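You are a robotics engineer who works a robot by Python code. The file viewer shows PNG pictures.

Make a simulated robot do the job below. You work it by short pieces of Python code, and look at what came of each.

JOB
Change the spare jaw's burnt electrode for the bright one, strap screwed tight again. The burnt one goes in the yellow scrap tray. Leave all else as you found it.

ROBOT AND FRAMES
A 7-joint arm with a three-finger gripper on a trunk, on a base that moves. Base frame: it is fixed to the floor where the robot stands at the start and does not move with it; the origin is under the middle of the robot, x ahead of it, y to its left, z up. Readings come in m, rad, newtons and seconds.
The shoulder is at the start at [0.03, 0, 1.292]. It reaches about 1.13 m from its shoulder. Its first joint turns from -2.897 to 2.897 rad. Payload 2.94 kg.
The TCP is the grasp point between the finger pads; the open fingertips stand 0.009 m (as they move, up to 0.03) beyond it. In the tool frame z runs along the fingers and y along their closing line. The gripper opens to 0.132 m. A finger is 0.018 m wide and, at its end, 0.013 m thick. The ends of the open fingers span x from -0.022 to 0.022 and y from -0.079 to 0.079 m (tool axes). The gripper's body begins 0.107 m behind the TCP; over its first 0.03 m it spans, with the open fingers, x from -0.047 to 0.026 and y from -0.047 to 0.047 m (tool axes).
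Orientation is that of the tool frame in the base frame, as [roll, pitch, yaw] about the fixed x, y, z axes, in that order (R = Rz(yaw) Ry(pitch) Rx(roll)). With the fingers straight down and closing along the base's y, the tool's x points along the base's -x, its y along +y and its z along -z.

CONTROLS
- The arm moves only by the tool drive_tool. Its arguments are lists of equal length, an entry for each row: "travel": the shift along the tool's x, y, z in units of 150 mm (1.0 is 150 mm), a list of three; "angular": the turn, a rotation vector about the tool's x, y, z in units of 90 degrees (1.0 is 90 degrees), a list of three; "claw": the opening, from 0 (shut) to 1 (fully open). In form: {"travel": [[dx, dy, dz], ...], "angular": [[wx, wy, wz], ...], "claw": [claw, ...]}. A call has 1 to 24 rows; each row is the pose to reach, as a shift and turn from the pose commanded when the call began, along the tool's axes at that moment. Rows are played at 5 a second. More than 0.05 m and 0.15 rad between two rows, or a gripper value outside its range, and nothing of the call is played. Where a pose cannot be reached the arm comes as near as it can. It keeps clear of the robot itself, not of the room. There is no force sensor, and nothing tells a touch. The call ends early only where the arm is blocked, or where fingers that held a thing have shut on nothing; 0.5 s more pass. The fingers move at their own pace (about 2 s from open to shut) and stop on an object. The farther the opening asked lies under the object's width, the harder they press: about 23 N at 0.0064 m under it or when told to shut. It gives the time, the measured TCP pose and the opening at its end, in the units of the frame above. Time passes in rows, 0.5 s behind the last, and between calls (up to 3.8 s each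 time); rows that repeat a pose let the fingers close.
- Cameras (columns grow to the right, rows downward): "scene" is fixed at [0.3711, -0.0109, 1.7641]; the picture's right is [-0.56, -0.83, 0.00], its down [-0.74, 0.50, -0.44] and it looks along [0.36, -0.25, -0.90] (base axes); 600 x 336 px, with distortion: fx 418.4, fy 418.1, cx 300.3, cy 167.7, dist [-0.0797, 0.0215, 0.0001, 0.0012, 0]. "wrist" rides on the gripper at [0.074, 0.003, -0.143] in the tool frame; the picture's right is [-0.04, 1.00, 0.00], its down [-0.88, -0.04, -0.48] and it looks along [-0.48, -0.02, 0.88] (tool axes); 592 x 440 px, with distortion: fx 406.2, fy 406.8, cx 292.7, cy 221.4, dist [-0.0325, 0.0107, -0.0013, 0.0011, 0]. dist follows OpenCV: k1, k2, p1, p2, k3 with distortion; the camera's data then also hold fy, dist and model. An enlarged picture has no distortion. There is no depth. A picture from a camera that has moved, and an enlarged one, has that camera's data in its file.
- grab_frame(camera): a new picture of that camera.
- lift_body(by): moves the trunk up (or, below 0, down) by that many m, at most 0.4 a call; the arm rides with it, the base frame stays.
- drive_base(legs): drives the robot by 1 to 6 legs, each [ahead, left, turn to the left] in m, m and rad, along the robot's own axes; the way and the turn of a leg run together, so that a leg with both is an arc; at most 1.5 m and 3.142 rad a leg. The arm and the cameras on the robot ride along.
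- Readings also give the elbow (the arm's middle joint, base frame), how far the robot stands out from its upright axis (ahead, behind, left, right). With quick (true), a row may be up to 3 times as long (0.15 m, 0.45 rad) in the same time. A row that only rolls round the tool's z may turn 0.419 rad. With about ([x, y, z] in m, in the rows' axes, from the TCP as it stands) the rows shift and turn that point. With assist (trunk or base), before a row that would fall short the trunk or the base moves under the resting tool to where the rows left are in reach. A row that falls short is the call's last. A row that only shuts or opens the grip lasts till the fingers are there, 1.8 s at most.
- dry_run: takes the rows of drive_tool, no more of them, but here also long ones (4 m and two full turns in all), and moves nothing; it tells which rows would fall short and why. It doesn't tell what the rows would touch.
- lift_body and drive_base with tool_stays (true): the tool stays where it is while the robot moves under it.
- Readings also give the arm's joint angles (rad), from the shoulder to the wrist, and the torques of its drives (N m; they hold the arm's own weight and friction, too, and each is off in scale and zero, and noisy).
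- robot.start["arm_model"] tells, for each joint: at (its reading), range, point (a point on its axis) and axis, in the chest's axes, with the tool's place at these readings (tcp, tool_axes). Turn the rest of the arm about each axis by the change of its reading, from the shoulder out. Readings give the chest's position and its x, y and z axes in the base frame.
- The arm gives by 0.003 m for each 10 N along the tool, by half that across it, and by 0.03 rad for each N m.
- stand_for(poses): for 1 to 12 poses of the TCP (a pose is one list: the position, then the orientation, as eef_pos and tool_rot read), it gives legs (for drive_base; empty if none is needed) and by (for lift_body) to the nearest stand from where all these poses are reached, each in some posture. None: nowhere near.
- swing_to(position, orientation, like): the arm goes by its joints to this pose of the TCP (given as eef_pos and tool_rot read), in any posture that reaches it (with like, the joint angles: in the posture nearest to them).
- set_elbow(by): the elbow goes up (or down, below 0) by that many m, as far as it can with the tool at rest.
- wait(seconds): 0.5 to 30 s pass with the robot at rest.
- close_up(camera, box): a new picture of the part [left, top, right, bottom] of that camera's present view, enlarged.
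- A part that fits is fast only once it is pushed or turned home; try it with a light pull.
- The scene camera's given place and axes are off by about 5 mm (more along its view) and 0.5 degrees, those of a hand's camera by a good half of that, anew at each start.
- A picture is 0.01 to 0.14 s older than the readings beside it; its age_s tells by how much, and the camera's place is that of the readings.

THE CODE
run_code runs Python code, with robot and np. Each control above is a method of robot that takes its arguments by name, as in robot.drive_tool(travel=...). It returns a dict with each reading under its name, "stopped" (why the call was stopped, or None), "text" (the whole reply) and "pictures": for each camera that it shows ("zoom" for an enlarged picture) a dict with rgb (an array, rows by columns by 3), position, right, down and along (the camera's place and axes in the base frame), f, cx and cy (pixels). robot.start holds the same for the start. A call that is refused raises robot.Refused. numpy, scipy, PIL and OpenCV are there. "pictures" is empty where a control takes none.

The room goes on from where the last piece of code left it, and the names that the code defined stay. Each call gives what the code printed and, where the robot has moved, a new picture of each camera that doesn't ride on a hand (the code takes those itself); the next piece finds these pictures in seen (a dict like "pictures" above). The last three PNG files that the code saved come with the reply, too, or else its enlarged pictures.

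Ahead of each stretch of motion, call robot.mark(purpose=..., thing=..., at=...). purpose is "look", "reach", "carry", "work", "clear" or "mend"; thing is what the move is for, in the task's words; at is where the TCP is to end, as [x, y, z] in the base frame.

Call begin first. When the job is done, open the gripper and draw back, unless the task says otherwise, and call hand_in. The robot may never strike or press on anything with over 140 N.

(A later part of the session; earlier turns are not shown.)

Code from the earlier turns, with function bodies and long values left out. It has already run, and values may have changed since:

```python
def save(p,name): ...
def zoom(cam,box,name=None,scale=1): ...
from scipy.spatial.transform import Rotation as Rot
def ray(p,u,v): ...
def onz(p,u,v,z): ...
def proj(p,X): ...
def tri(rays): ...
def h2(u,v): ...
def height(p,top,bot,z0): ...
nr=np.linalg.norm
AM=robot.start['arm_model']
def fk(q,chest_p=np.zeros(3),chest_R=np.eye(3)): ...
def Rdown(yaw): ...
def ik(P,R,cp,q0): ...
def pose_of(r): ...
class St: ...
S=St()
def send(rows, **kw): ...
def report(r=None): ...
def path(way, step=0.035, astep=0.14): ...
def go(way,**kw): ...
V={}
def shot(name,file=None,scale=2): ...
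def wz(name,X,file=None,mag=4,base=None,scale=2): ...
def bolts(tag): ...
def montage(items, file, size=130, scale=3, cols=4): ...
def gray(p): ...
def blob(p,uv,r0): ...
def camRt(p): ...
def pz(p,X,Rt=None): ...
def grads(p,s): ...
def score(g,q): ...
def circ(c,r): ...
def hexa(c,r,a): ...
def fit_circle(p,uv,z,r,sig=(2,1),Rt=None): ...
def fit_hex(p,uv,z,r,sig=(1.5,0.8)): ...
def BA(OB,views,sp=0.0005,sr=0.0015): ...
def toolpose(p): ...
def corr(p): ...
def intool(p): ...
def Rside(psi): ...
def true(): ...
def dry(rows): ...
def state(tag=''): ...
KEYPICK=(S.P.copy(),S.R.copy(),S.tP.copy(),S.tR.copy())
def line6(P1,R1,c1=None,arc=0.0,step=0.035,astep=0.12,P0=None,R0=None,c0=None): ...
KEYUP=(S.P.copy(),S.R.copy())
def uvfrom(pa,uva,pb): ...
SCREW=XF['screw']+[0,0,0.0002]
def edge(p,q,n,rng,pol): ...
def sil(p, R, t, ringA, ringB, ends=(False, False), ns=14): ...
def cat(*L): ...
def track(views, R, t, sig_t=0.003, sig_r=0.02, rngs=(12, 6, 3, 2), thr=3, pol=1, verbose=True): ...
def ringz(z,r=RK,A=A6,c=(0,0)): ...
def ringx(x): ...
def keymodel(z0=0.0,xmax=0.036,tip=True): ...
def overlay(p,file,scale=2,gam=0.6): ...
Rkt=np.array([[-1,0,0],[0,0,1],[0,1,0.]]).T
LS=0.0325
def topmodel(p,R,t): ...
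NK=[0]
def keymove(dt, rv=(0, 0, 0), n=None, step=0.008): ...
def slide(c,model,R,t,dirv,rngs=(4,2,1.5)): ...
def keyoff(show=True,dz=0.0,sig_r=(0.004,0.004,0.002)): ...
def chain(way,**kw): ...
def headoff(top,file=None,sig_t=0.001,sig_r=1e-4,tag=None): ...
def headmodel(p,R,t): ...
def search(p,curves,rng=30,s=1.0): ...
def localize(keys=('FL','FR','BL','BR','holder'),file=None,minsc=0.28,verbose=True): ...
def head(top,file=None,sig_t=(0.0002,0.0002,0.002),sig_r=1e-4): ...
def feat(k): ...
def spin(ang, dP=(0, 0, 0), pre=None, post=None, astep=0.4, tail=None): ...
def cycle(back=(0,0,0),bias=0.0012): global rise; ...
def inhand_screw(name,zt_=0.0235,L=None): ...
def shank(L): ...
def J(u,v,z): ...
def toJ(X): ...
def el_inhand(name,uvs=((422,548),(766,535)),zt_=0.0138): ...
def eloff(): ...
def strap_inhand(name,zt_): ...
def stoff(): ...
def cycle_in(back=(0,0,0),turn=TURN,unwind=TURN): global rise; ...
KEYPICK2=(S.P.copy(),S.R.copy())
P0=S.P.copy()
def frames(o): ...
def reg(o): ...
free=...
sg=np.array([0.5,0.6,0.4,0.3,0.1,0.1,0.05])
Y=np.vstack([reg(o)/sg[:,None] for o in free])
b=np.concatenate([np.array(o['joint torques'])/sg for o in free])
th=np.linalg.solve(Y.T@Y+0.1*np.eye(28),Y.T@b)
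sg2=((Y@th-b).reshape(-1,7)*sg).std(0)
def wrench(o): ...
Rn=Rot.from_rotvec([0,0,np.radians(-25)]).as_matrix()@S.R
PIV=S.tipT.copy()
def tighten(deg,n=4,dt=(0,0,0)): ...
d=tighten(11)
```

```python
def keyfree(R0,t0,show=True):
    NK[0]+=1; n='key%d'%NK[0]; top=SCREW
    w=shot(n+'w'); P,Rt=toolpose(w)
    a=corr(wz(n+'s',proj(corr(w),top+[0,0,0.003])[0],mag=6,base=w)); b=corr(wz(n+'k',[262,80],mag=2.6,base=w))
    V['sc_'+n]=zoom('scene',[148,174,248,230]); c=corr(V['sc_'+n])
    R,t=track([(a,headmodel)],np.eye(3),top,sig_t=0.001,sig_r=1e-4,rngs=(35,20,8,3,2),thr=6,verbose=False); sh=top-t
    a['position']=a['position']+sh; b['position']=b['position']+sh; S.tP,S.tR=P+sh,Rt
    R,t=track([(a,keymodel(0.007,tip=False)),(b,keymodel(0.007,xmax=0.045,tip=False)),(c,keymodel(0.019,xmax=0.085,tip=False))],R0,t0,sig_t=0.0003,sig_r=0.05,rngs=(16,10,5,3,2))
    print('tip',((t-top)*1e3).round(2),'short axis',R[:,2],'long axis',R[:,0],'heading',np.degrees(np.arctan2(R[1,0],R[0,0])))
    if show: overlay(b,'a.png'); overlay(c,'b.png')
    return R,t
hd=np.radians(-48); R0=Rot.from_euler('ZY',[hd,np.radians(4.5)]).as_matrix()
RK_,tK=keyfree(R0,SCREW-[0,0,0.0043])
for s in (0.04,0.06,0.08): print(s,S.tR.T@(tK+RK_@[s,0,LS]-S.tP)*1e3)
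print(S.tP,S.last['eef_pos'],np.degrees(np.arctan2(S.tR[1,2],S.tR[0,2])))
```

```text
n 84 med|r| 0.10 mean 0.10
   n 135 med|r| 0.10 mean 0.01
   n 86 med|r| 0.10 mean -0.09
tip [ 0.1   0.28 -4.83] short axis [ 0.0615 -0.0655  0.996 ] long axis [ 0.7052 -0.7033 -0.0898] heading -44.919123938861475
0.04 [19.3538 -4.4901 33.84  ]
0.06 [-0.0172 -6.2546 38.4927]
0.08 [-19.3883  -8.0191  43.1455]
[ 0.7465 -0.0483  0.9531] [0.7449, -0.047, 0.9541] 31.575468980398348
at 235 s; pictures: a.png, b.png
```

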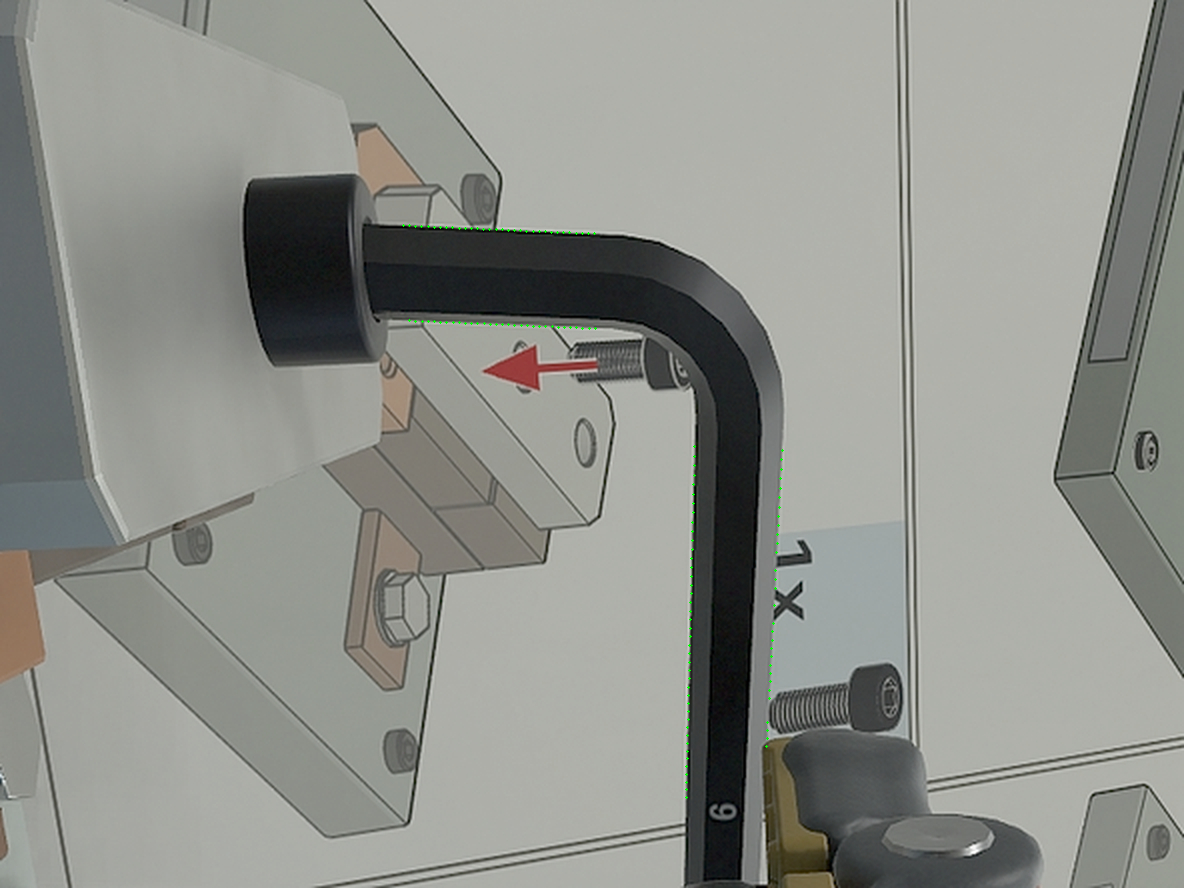

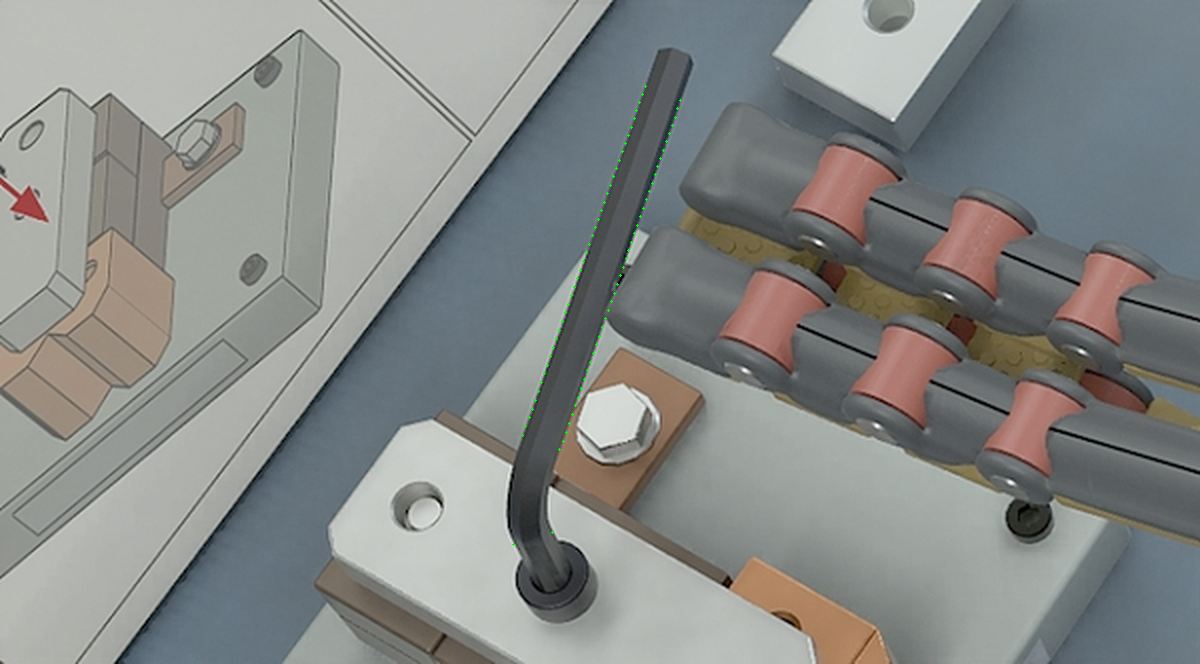

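```python
S.P,S.R=S.tP.copy(),S.tR.copy(); S.claw=0.0
Rg=RK_@Rkt.T; PIV=np.array([0.0609,-0.0330,0.0190]); tk=SCREW+[0,0.0001,-0.0048]; Pg=tk-Rg@PIV
robot.mark(purpose='mend',thing='hex key',at=Pg.tolist())
rows=chain([(S.P-0.003*S.R[:,2],None,0.03),(Pg-0.018*Rg[:,2],Rg,0.17,dict(astep=0.07))])
send(rows); report()
R,t=keyfree(RK_,tK,show=False)
for s in (0.04,0.06,0.08): print(s,S.tR.T@(t+R@[s,0,LS]-S.tP)*1e3)
if S.last['gripper_width']>0.019:
    send(line6(S.P+(Pg-S.tP),S.R,0.15,step=0.006)); report()
    R,t=keyfree(R,t)
    for s in (0.04,0.06,0.08): print(s,S.tR.T@(t+R@[s,0,LS]-S.tP)*1e3)
    shot('m1','c.png')
```

```text
t 236.5 pos [ 0.7541 -0.0546  0.9488] dP mm [0.3922 0.5839 1.6132] dR [0.0013 0.003  0.0015] w 0.0224 
  q [0.578, 0.62, 1.349, 0.963, 1.772, 1.532, -1.278] tq [0.53, -21.88, -10.37, -4.56, 0.54, 1.87, -0.36] chest [0.162, -0.0011, 1.2875]
   n 84 med|r| 0.19 mean 0.11
   n 143 med|r| 0.10 mean 0.01
   n 70 med|r| 0.09 mean -0.01
tip [ 0.29  0.54 -4.88] short axis [ 0.0541 -0.0708  0.996 ] long axis [ 0.7051 -0.7036 -0.0883] heading -44.941583579616236
0.04 [21.782   0.0806 36.7385]
0.06 [ 1.7823  0.1688 36.682 ]
0.08 [-18.2174   0.2571  36.6256]
t 237.7 pos [ 0.7648 -0.0411  0.9503] dP mm [-0.7098  1.1711  2.424 ] dR [0.0013 0.0058 0.0017] w 0.0189 
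  q [0.538, 0.616, 1.346, 0.965, 1.81, 1.522, -1.272] tq [0.59, -22.18, -11.6, -5.14, 0.59, 1.92, -0.28] chest [0.1617, -0.0008, 1.2875]
   n 84 med|r| 0.11 mean 0.10
   n 149 med|r| 0.10 mean 0.01
   n 45 med|r| 0.09 mean -0.09
tip [ 0.32  0.56 -4.85] short axis [ 0.0536 -0.0705  0.9961] long axis [ 0.7037 -0.7051 -0.0878] heading -45.05631287917757
0.04 [20.2312 -2.271  19.2323]
0.06 [ 0.2316 -2.1752 19.1438]
0.08 [-19.7679  -2.0794  19.0552]
at 238 s; pictures: scene, a.png, b.png, c.png
```

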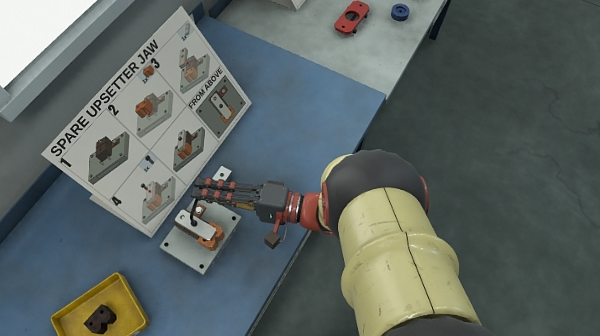

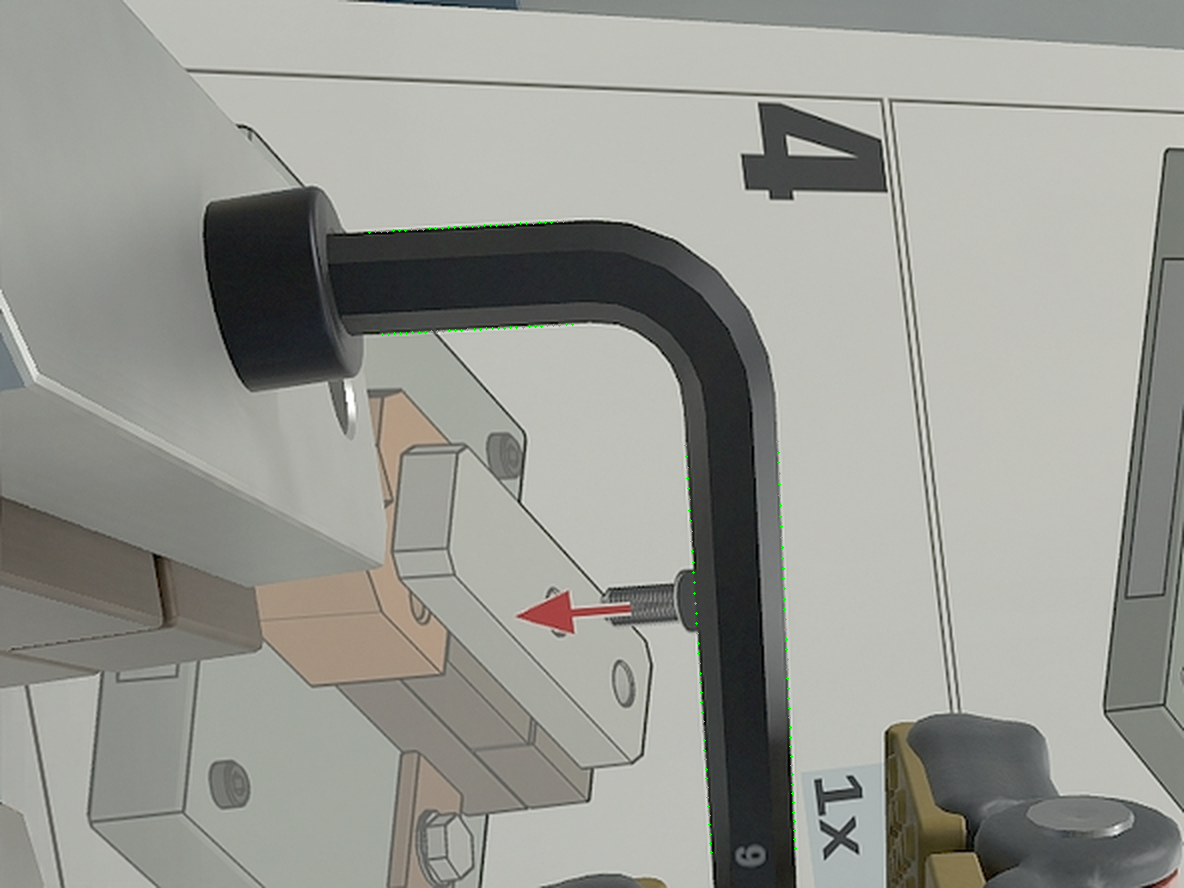

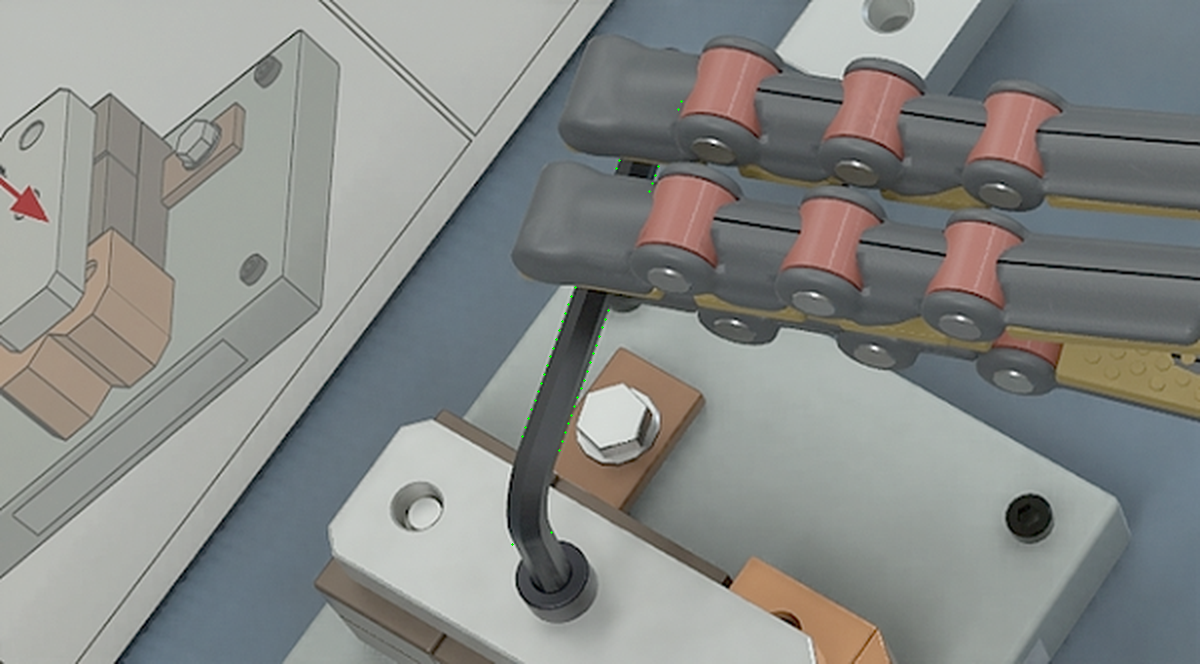

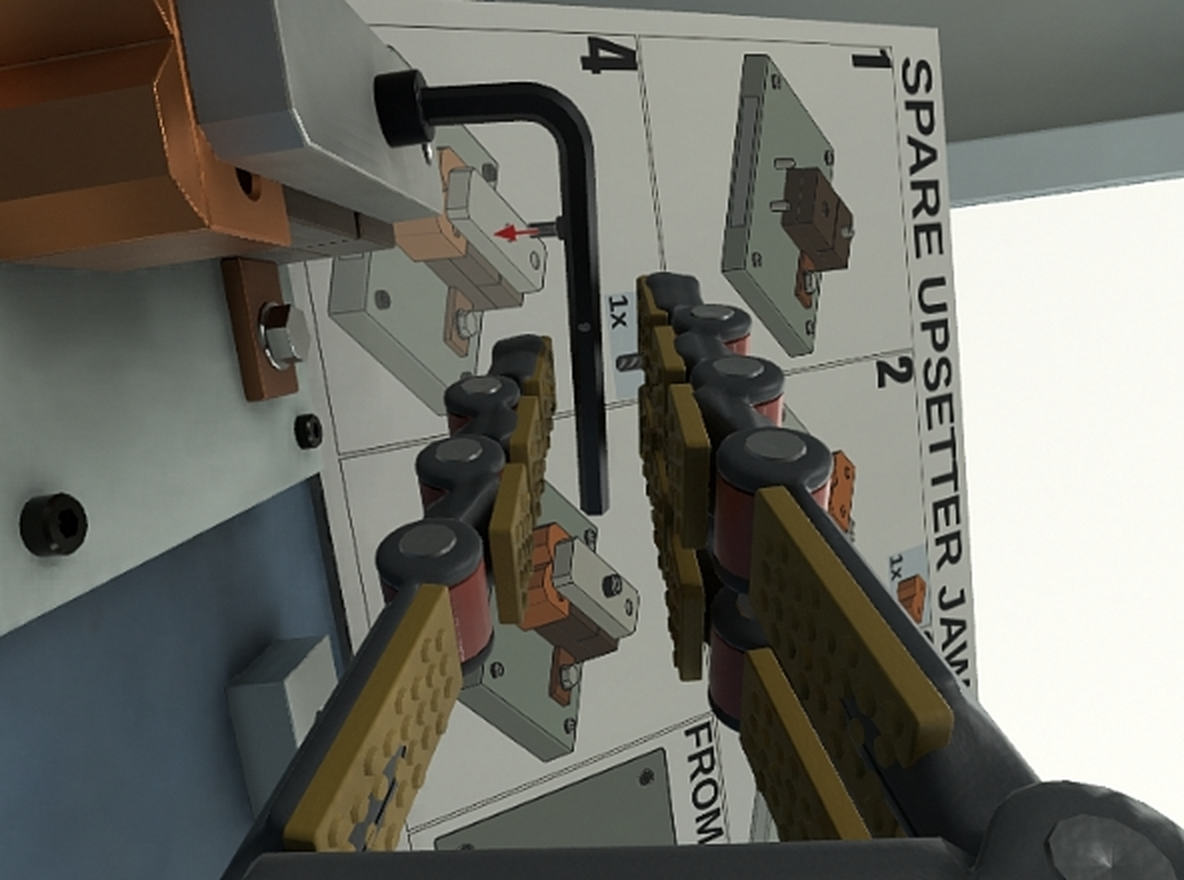

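```python
P1=S.P-0.0018*S.R[:,1]
send([(P1,S.R.copy(),0.15),(P1,S.R.copy(),0.0)]); report()
S.tipT=np.array([0.0603,-0.0328,0.0193]); S.Rkt=Rot.from_rotvec([0,0,0.003]).as_matrix()@Rkt
d=keyoff(show=False,sig_r=(0.02,0.01,0.01)); PIV=S.tipT.copy()
keymove([0,0,0],rv=np.cross(S.kR[:,2],[0,0,1]),n=2); print(wrench(S.last))
d=keyoff(sig_r=(0.01,0.01,0.01)); PIV=S.tipT.copy(); wz('kf%d'%NK[0],[297,195],'c.png',mag=3.5)
```

```text
t 238.8 pos [ 0.7645 -0.0403  0.9486] dP mm [-0.8992  1.8532  2.5167] dR [-0.0001 -0.0026  0.0012] w 0.0071 
  q [0.539, 0.627, 1.346, 0.956, 1.81, 1.527, -1.279] tq [-0.05, -20.79, -10.6, -4.77, 0.44, 1.38, -0.37] chest [0.1611, -0.0008, 1.288]
wrist only [ 0.15  0.41 -4.81] scene slide -0.71
tip-screw mm [-0.37 -0.04 -4.67] axis [ 0.0646 -0.0753  0.9951] arm heading -44.61 | in hand [ 60.32 -32.48  20.  ] [-3.7  3.4  8.8] | cam shift [ 0.89 -0.44 -1.34] true-cmd [ 0.11 -0.22  0.63] [ 1.1 -0.7  1.8]
t 239.6 pos [ 0.7625 -0.0388  0.9535] dP mm [-0.9609  1.0944  1.1769] dR [-0.0011  0.0053  0.0007] w 0.0071 
  q [0.536, 0.585, 1.368, 0.969, 1.812, 1.511, -1.368] tq [-0.89, -20.5, -10.01, -4.32, -0.29, 1.79, -0.24] chest [0.1612, -0.0009, 1.288]
t 239.6 F [-1.1  1.1 -1.9] M [ 0.19 -0.07  0.45] +-0.20
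   n 172 med|r| 0.19 mean 0.02
   n 84 med|r| 0.10 mean 0.00
   n 142 med|r| 0.10 mean -0.00
wrist only [ 0.24  0.4  -5.04] scene slide -0.61
tip-screw mm [-0.21  0.03 -4.91] axis [0.0023 0.0039 1.    ] arm heading -44.82 | in hand [ 60.21 -32.65  20.14] [-5.   2.1  5.7] | cam shift [ 0.86  0.09 -0.57] true-cmd [ 0.09 -0.21  0.57] [-1.8  4.8 -0.1]
at 240 s; pictures: scene, a.png, b.png, c.png
```

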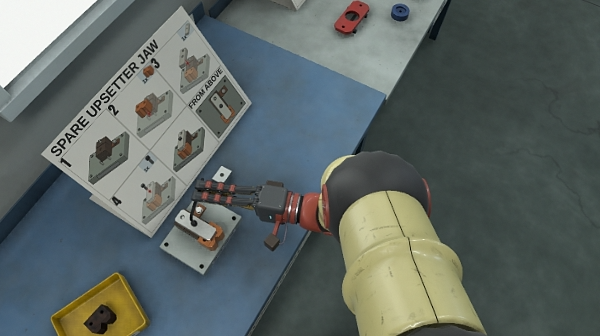

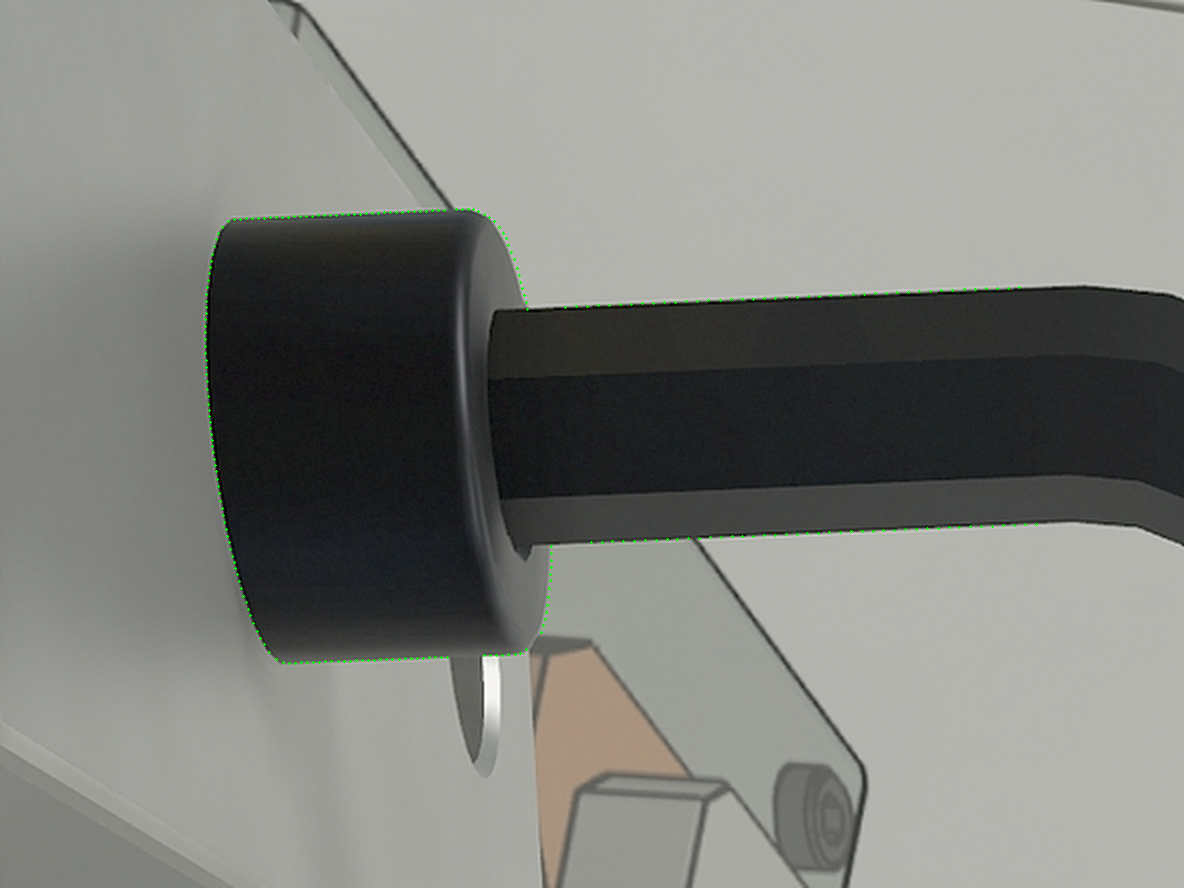

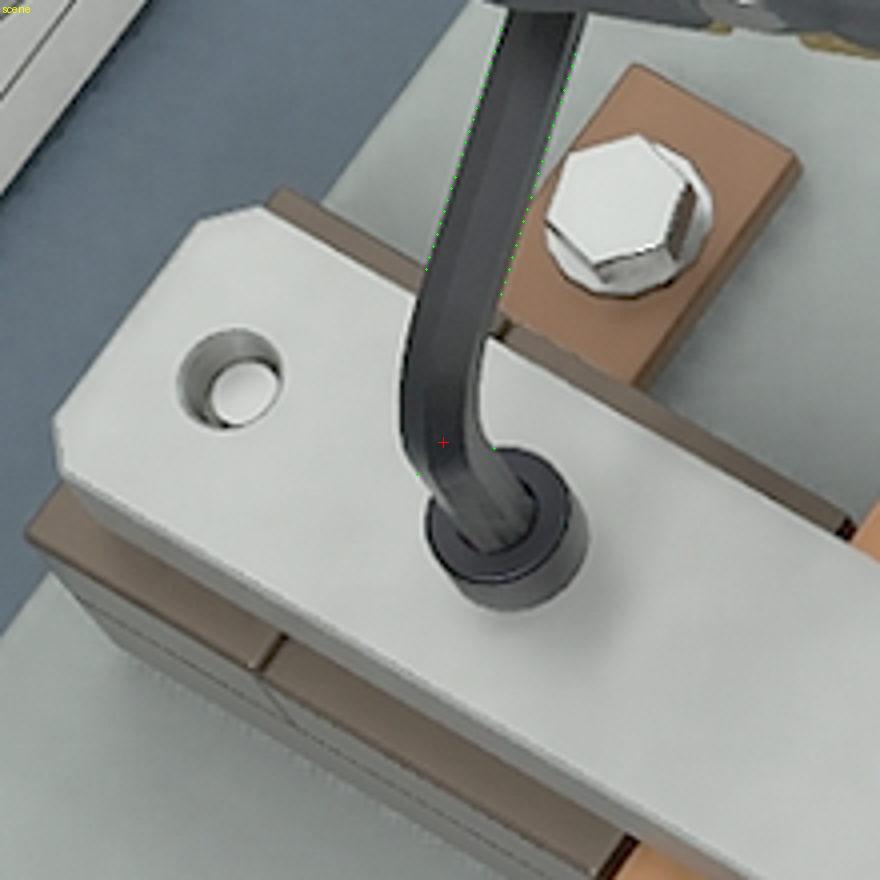

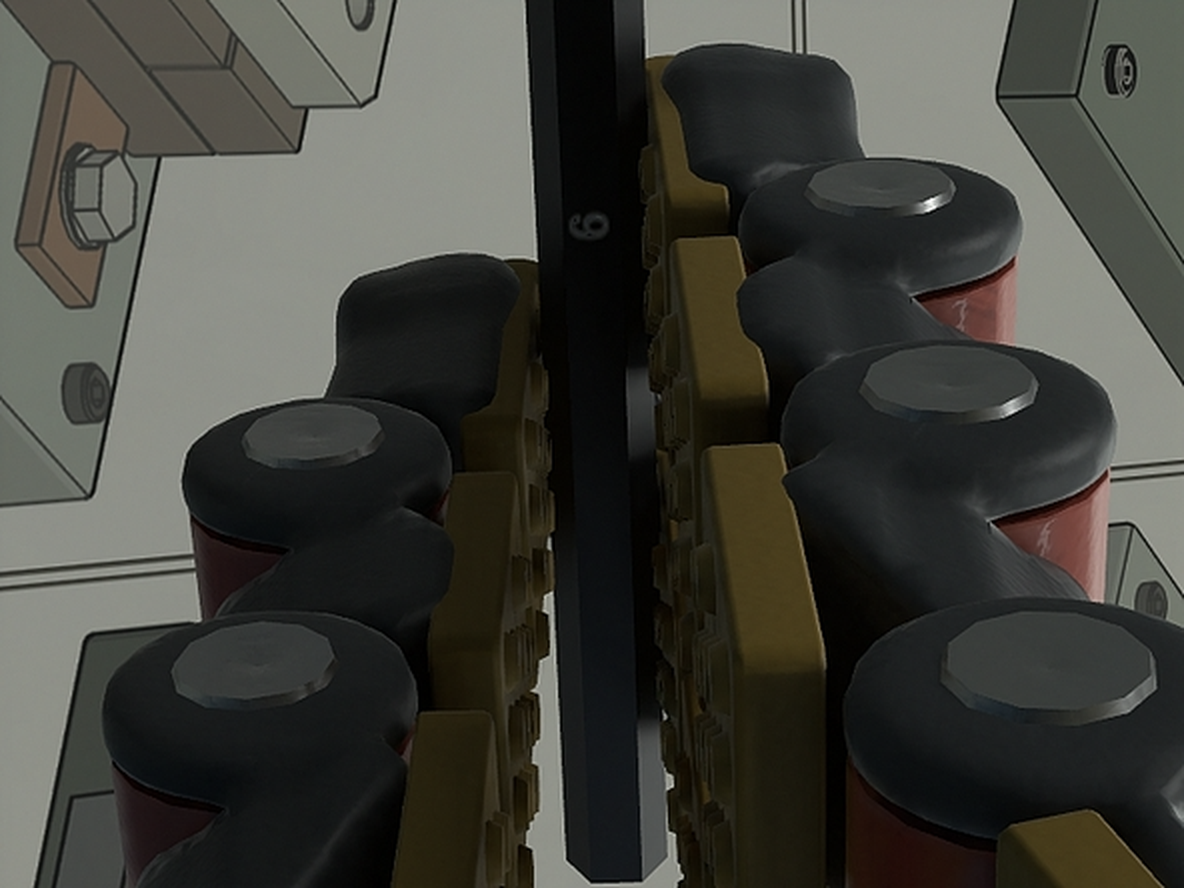

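```python
print(S.P,S.R,S.claw,S.tipT,PIV)
print(KEYUP,KEYPICK,KEYPICK2)
keyoff()
```

```text
[ 0.7635 -0.0399  0.9523] [[-0.7079 -0.003   0.7064]
 [ 0.7063  0.0097  0.7078]
 [-0.009   0.9999 -0.0047]] 0.0 [ 0.0602 -0.0326  0.0201] [ 0.0602 -0.0326  0.0201]
(array([0.5211, 0.2563, 0.9398]), array([[-0.9101, -0.4145,  0.    ],
       [-0.4145,  0.9101,  0.003 ],
       [-0.0012,  0.0027, -1.    ]])) (array([0.5091, 0.2683, 0.8748]), array([[-0.9101, -0.4145,  0.    ],
       [-0.4145,  0.9101,  0.003 ],
       [-0.0012,  0.0027, -1.    ]]), array([0.51  , 0.2703, 0.8772]), array([[-0.9114, -0.4115,  0.0002],
       [-0.4115,  0.9114,  0.0027],
       [-0.0013,  0.0024, -1.    ]])) (array([0.5095, 0.2691, 0.8759]), array([[-0.9092, -0.4163, -0.    ],
       [-0.4163,  0.9092,  0.003 ],
       [-0.0012,  0.0027, -1.    ]]))
   n 172 med|r| 0.18 mean 0.02
   n 84 med|r| 0.10 mean 0.00
   n 142 med|r| 0.10 mean 0.00
wrist only [ 0.26  0.42 -5.04] scene slide -0.62
tip-screw mm [-0.21  0.03 -4.91] axis [0.0019 0.0036 1.    ] arm heading -44.83 | in hand [ 60.21 -32.65  20.15] [-5.4  2.1  5.6] | cam shift [ 0.87  0.1  -0.57] true-cmd [ 0.09 -0.21  0.57] [-1.8  4.8 -0.1]
at 240 s; pictures: a.png, b.png
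```

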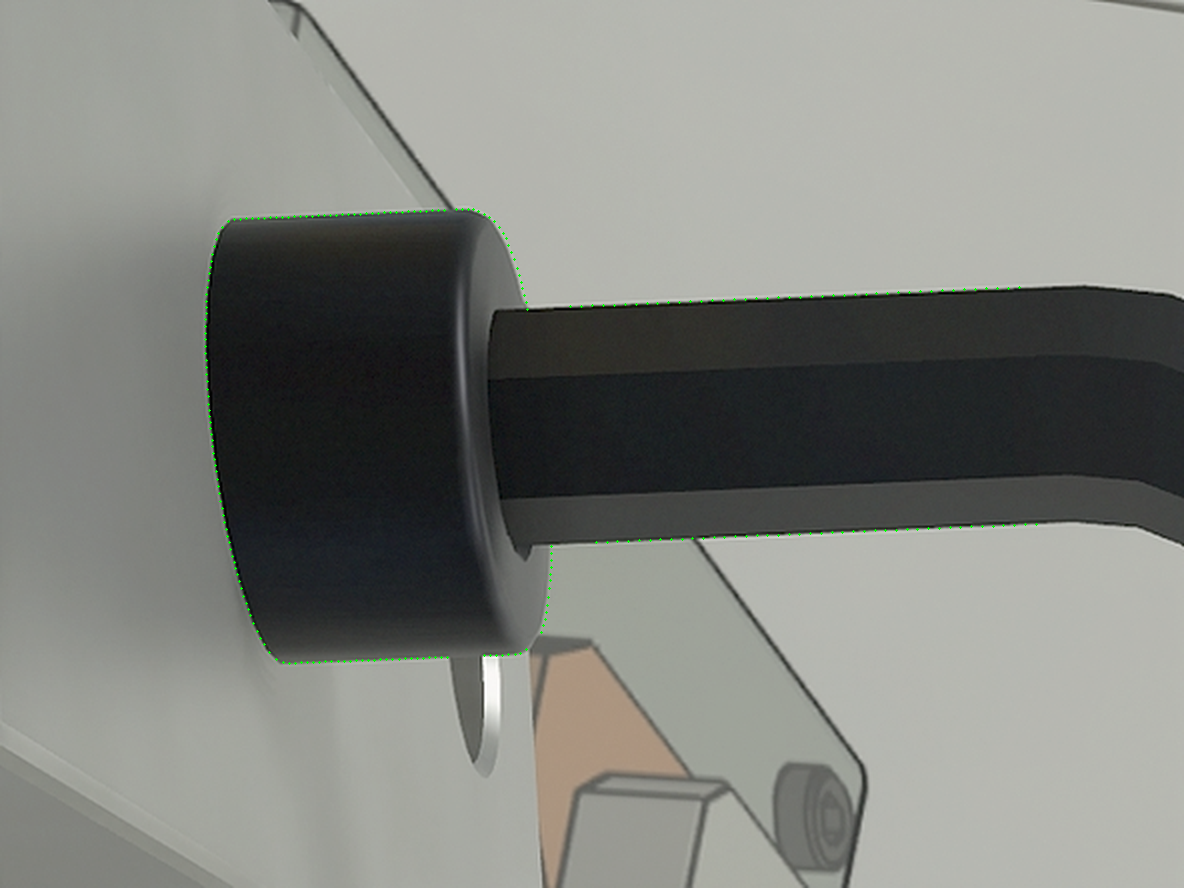

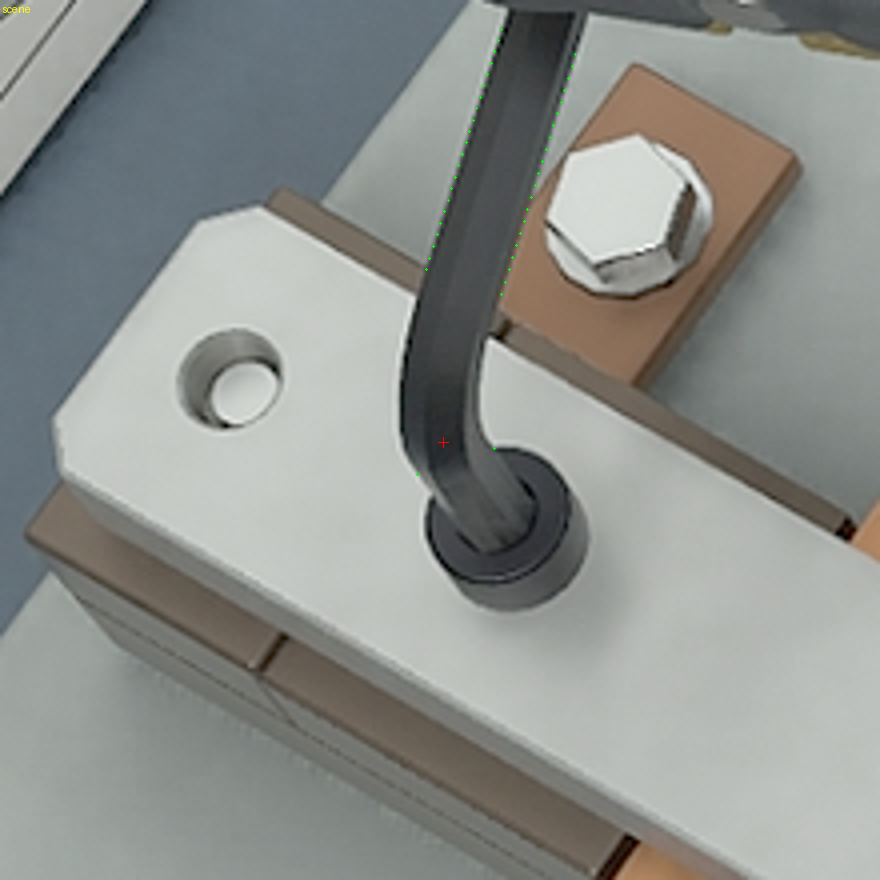

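```python
from PIL import Image
p=robot.grab_frame(camera='scene')['pictures']['scene']; Image.fromarray(p['rgb']).resize((1200,672),Image.LANCZOS).save('a.png')
p=robot.grab_frame(camera='wrist')['pictures']['wrist']; Image.fromarray(p['rgb']).resize((1184,880),Image.LANCZOS).save('b.png')
print([k for k in V.keys()][:80])
```

```text
['v1', 'v1z', 'v1h', 'v1FL', 'v1BL', 'v1FR', 'v1BR', 'v2', 'v2FL', 'v2FR', 'v2BR', 'v2z', 'v2s', 'v2h', 'v3', 'v3FL', 'v3BL', 'v3FR', 'v3BR', 'v3z', 'v3s', 'v3k', 'v3h', 'v3t', 'sc_bright', 'sc_jaw', 'sc_jaw2', 'sc_holder', 'sc_tray', 'k1', 'k1a', 'k1b', 'k1f', 'k1BL', 'k2', 'k2f', 'k2a', 'k3f', 'k4', 'k4f', 'k4a', 'k5', 'k5f', 'k5a', 'i1', 'i1z', 'sc_i1', 'i1s', 'i1h', 'i1BR', 'i1o', 'i1k', 'i1e', 'key1s', 'key1k', 'sc_key1', 'key2s', 'key2k', 'sc_key2', 'key3s', 'key3k', 'sc_key3', 'key4s', 'key4k', 'sc_key4', 'key5s', 'key5k', 'sc_key5', 'key6s', 'key6k', 'sc_key6', 'key7s', 'key7k', 'sc_key7', 'i2', 'key8s', 'key8k', 'sc_key8', 'i3', 'key9s']
at 240 s; pictures: a.png, b.png
```

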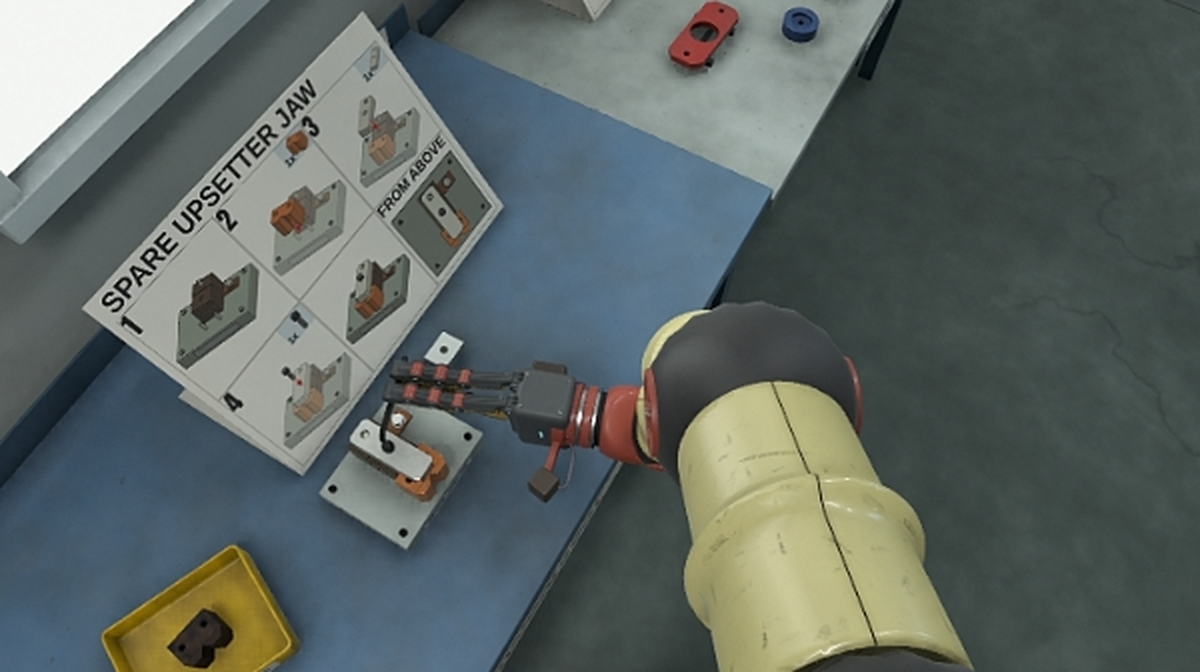

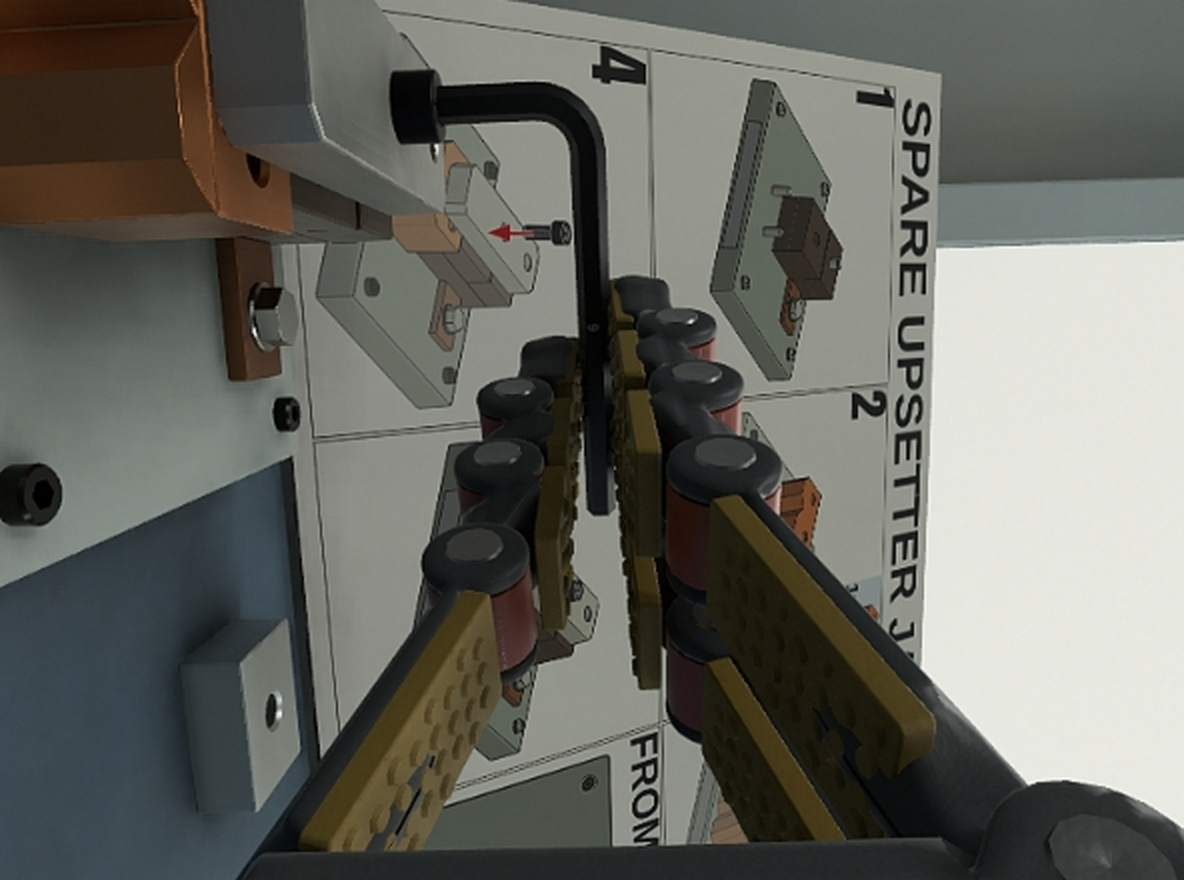

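```python
tip=S.P+S.R@PIV; Rn=Rot.from_rotvec([0,0,np.radians(-12)]).as_matrix()@S.R
robot.mark(purpose='work',thing='strap screw',at=(tip-Rn@PIV).tolist())
tighten(7,n=4)
```

```text
t 240.9 pos [ 0.7548 -0.0424  0.9536] dP mm [-1.5689  0.5221  1.2769] dR [ 0.0033  0.0006 -0.0001] w 0.0071 
  q [0.525, 0.532, 1.424, 1.03, 1.946, 1.511, -1.435] tq [1.0, -19.22, -8.96, -3.76, -0.39, 1.47, -0.31] chest [0.1613, -0.0005, 1.288]
t 240.9 F [-3.7 -2.4 -2.4] M [ 0.2  -0.12  0.47] +-0.20
   n 182 med|r| 0.13 mean 0.03
   n 84 med|r| 0.11 mean -0.00
   n 141 med|r| 0.10 mean -0.00
wrist only [ 1.06  0.72 -5.13] scene slide -0.41
tip-screw mm [ 0.72  0.5  -5.05] axis [-0.0037 -0.0018  1.    ] arm heading -52.56 | in hand [ 60.18 -32.58  19.7 ] [ -6.8 -12.1   6.3] | cam shift [ 0.53  0.39 -0.59] true-cmd [1.14 0.28 0.31] [ 2.6 -0.3  1.2]
commanded arm heading -51.93695499408833
at 241 s; pictures: scene, a.png, b.png, c.png
```

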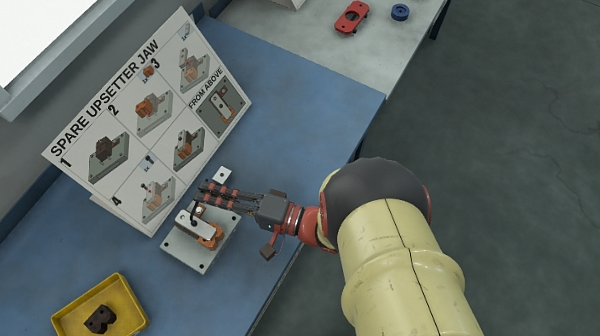

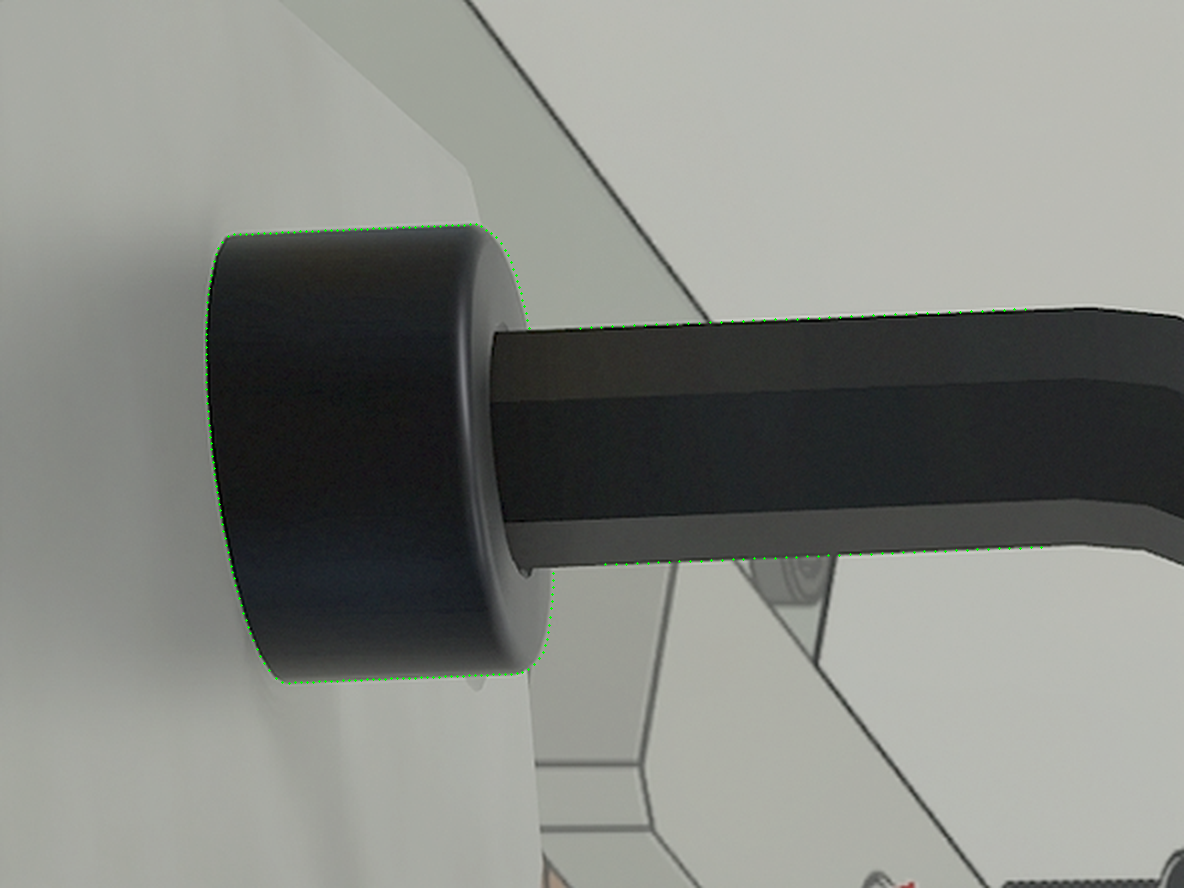

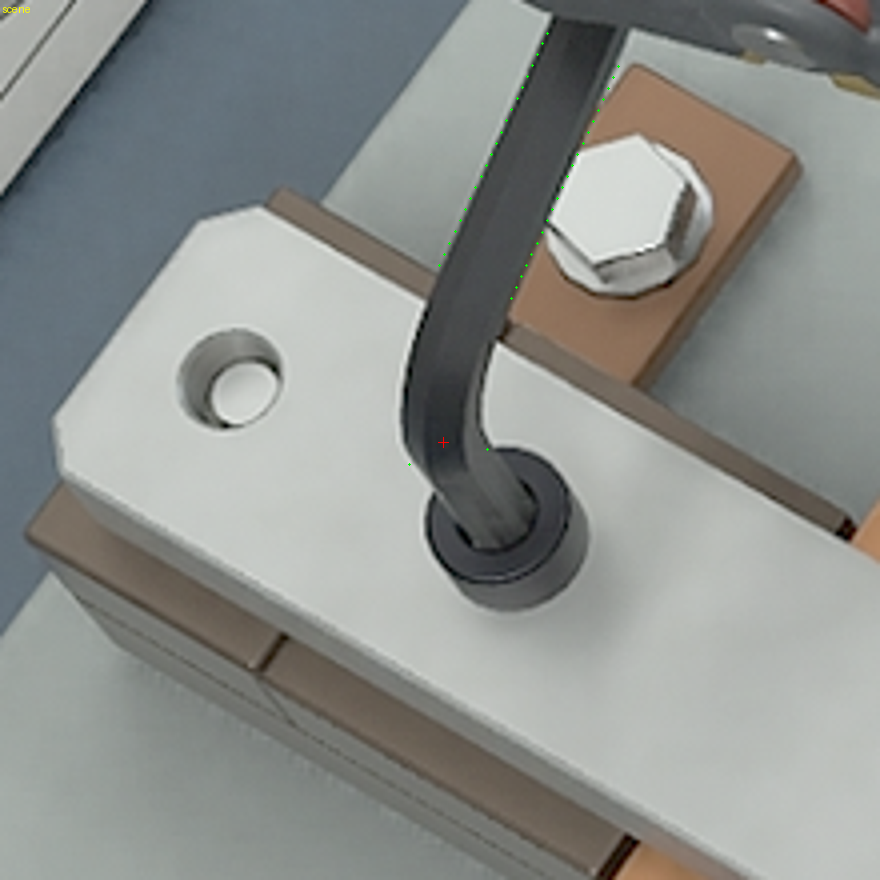

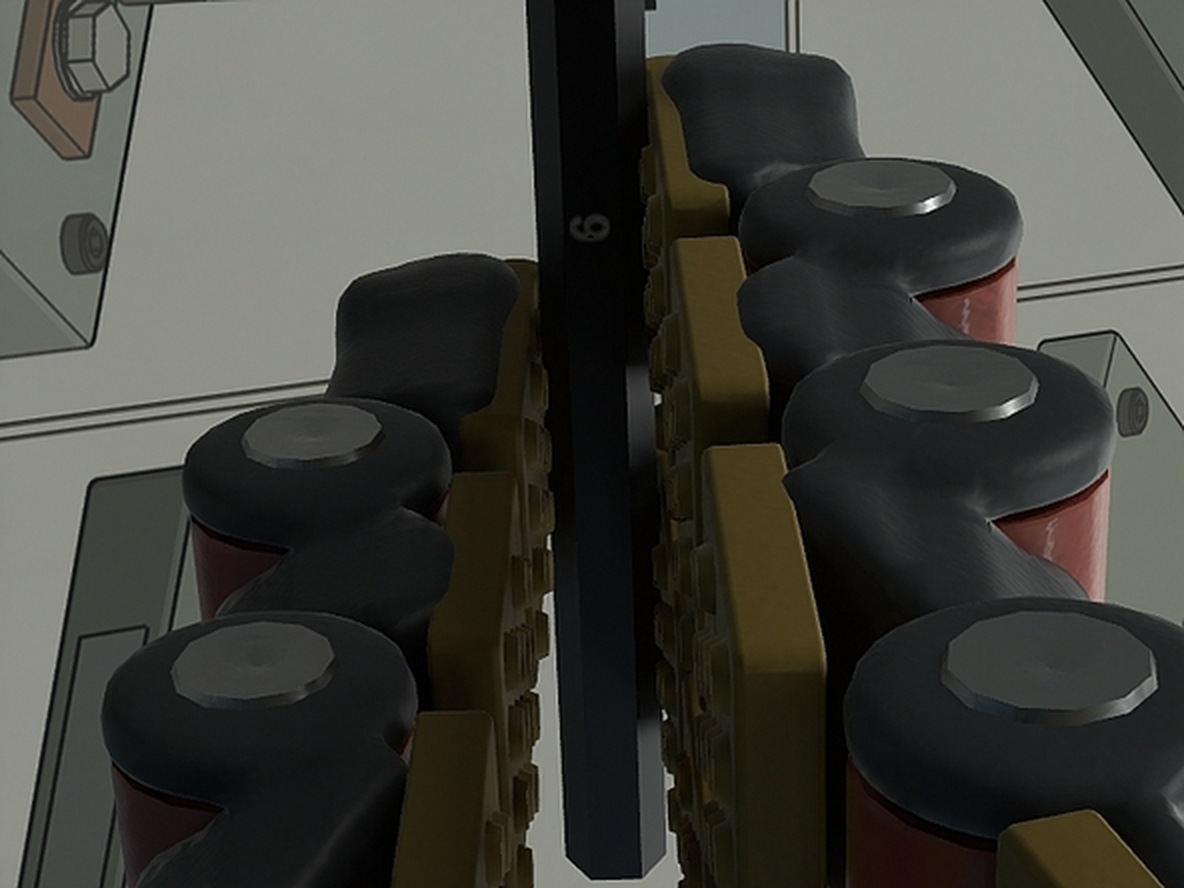

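```python
tighten(4,n=3,dt=[-0.0008,-0.0005,0])
```

```text
t 241.8 pos [ 0.7518 -0.0419  0.9539] dP mm [0.4327 2.8564 1.5769] dR [0.0016 0.0029 0.0037] w 0.0071 
  q [0.515, 0.499, 1.454, 1.066, 2.026, 1.515, -1.471] tq [2.92, -18.53, -8.68, -3.27, -0.27, 1.88, -0.29] chest [0.1626, -0.0007, 1.2879]
t 241.8 F [-7.1 -5.9 -1.4] M [ 0.38 -0.39  0.45] +-0.20
   n 179 med|r| 0.13 mean 0.01
   n 84 med|r| 0.10 mean 0.00
   n 139 med|r| 0.10 mean 0.00
wrist only [ 1.36  0.77 -5.15] scene slide -0.23
tip-screw mm [ 1.17  0.66 -5.1 ] axis [-0.0049  0.0019  1.    ] arm heading -57.03 | in hand [ 60.03 -32.77  19.35] [ -8.2 -19.9   3.2] | cam shift [ 0.69  0.61 -1.12] true-cmd [2.51 1.18 0.55] [0.9 1.4 1. ]
commanded arm heading -55.936954994088325
at 242 s; pictures: scene, a.png, b.png, c.png
```

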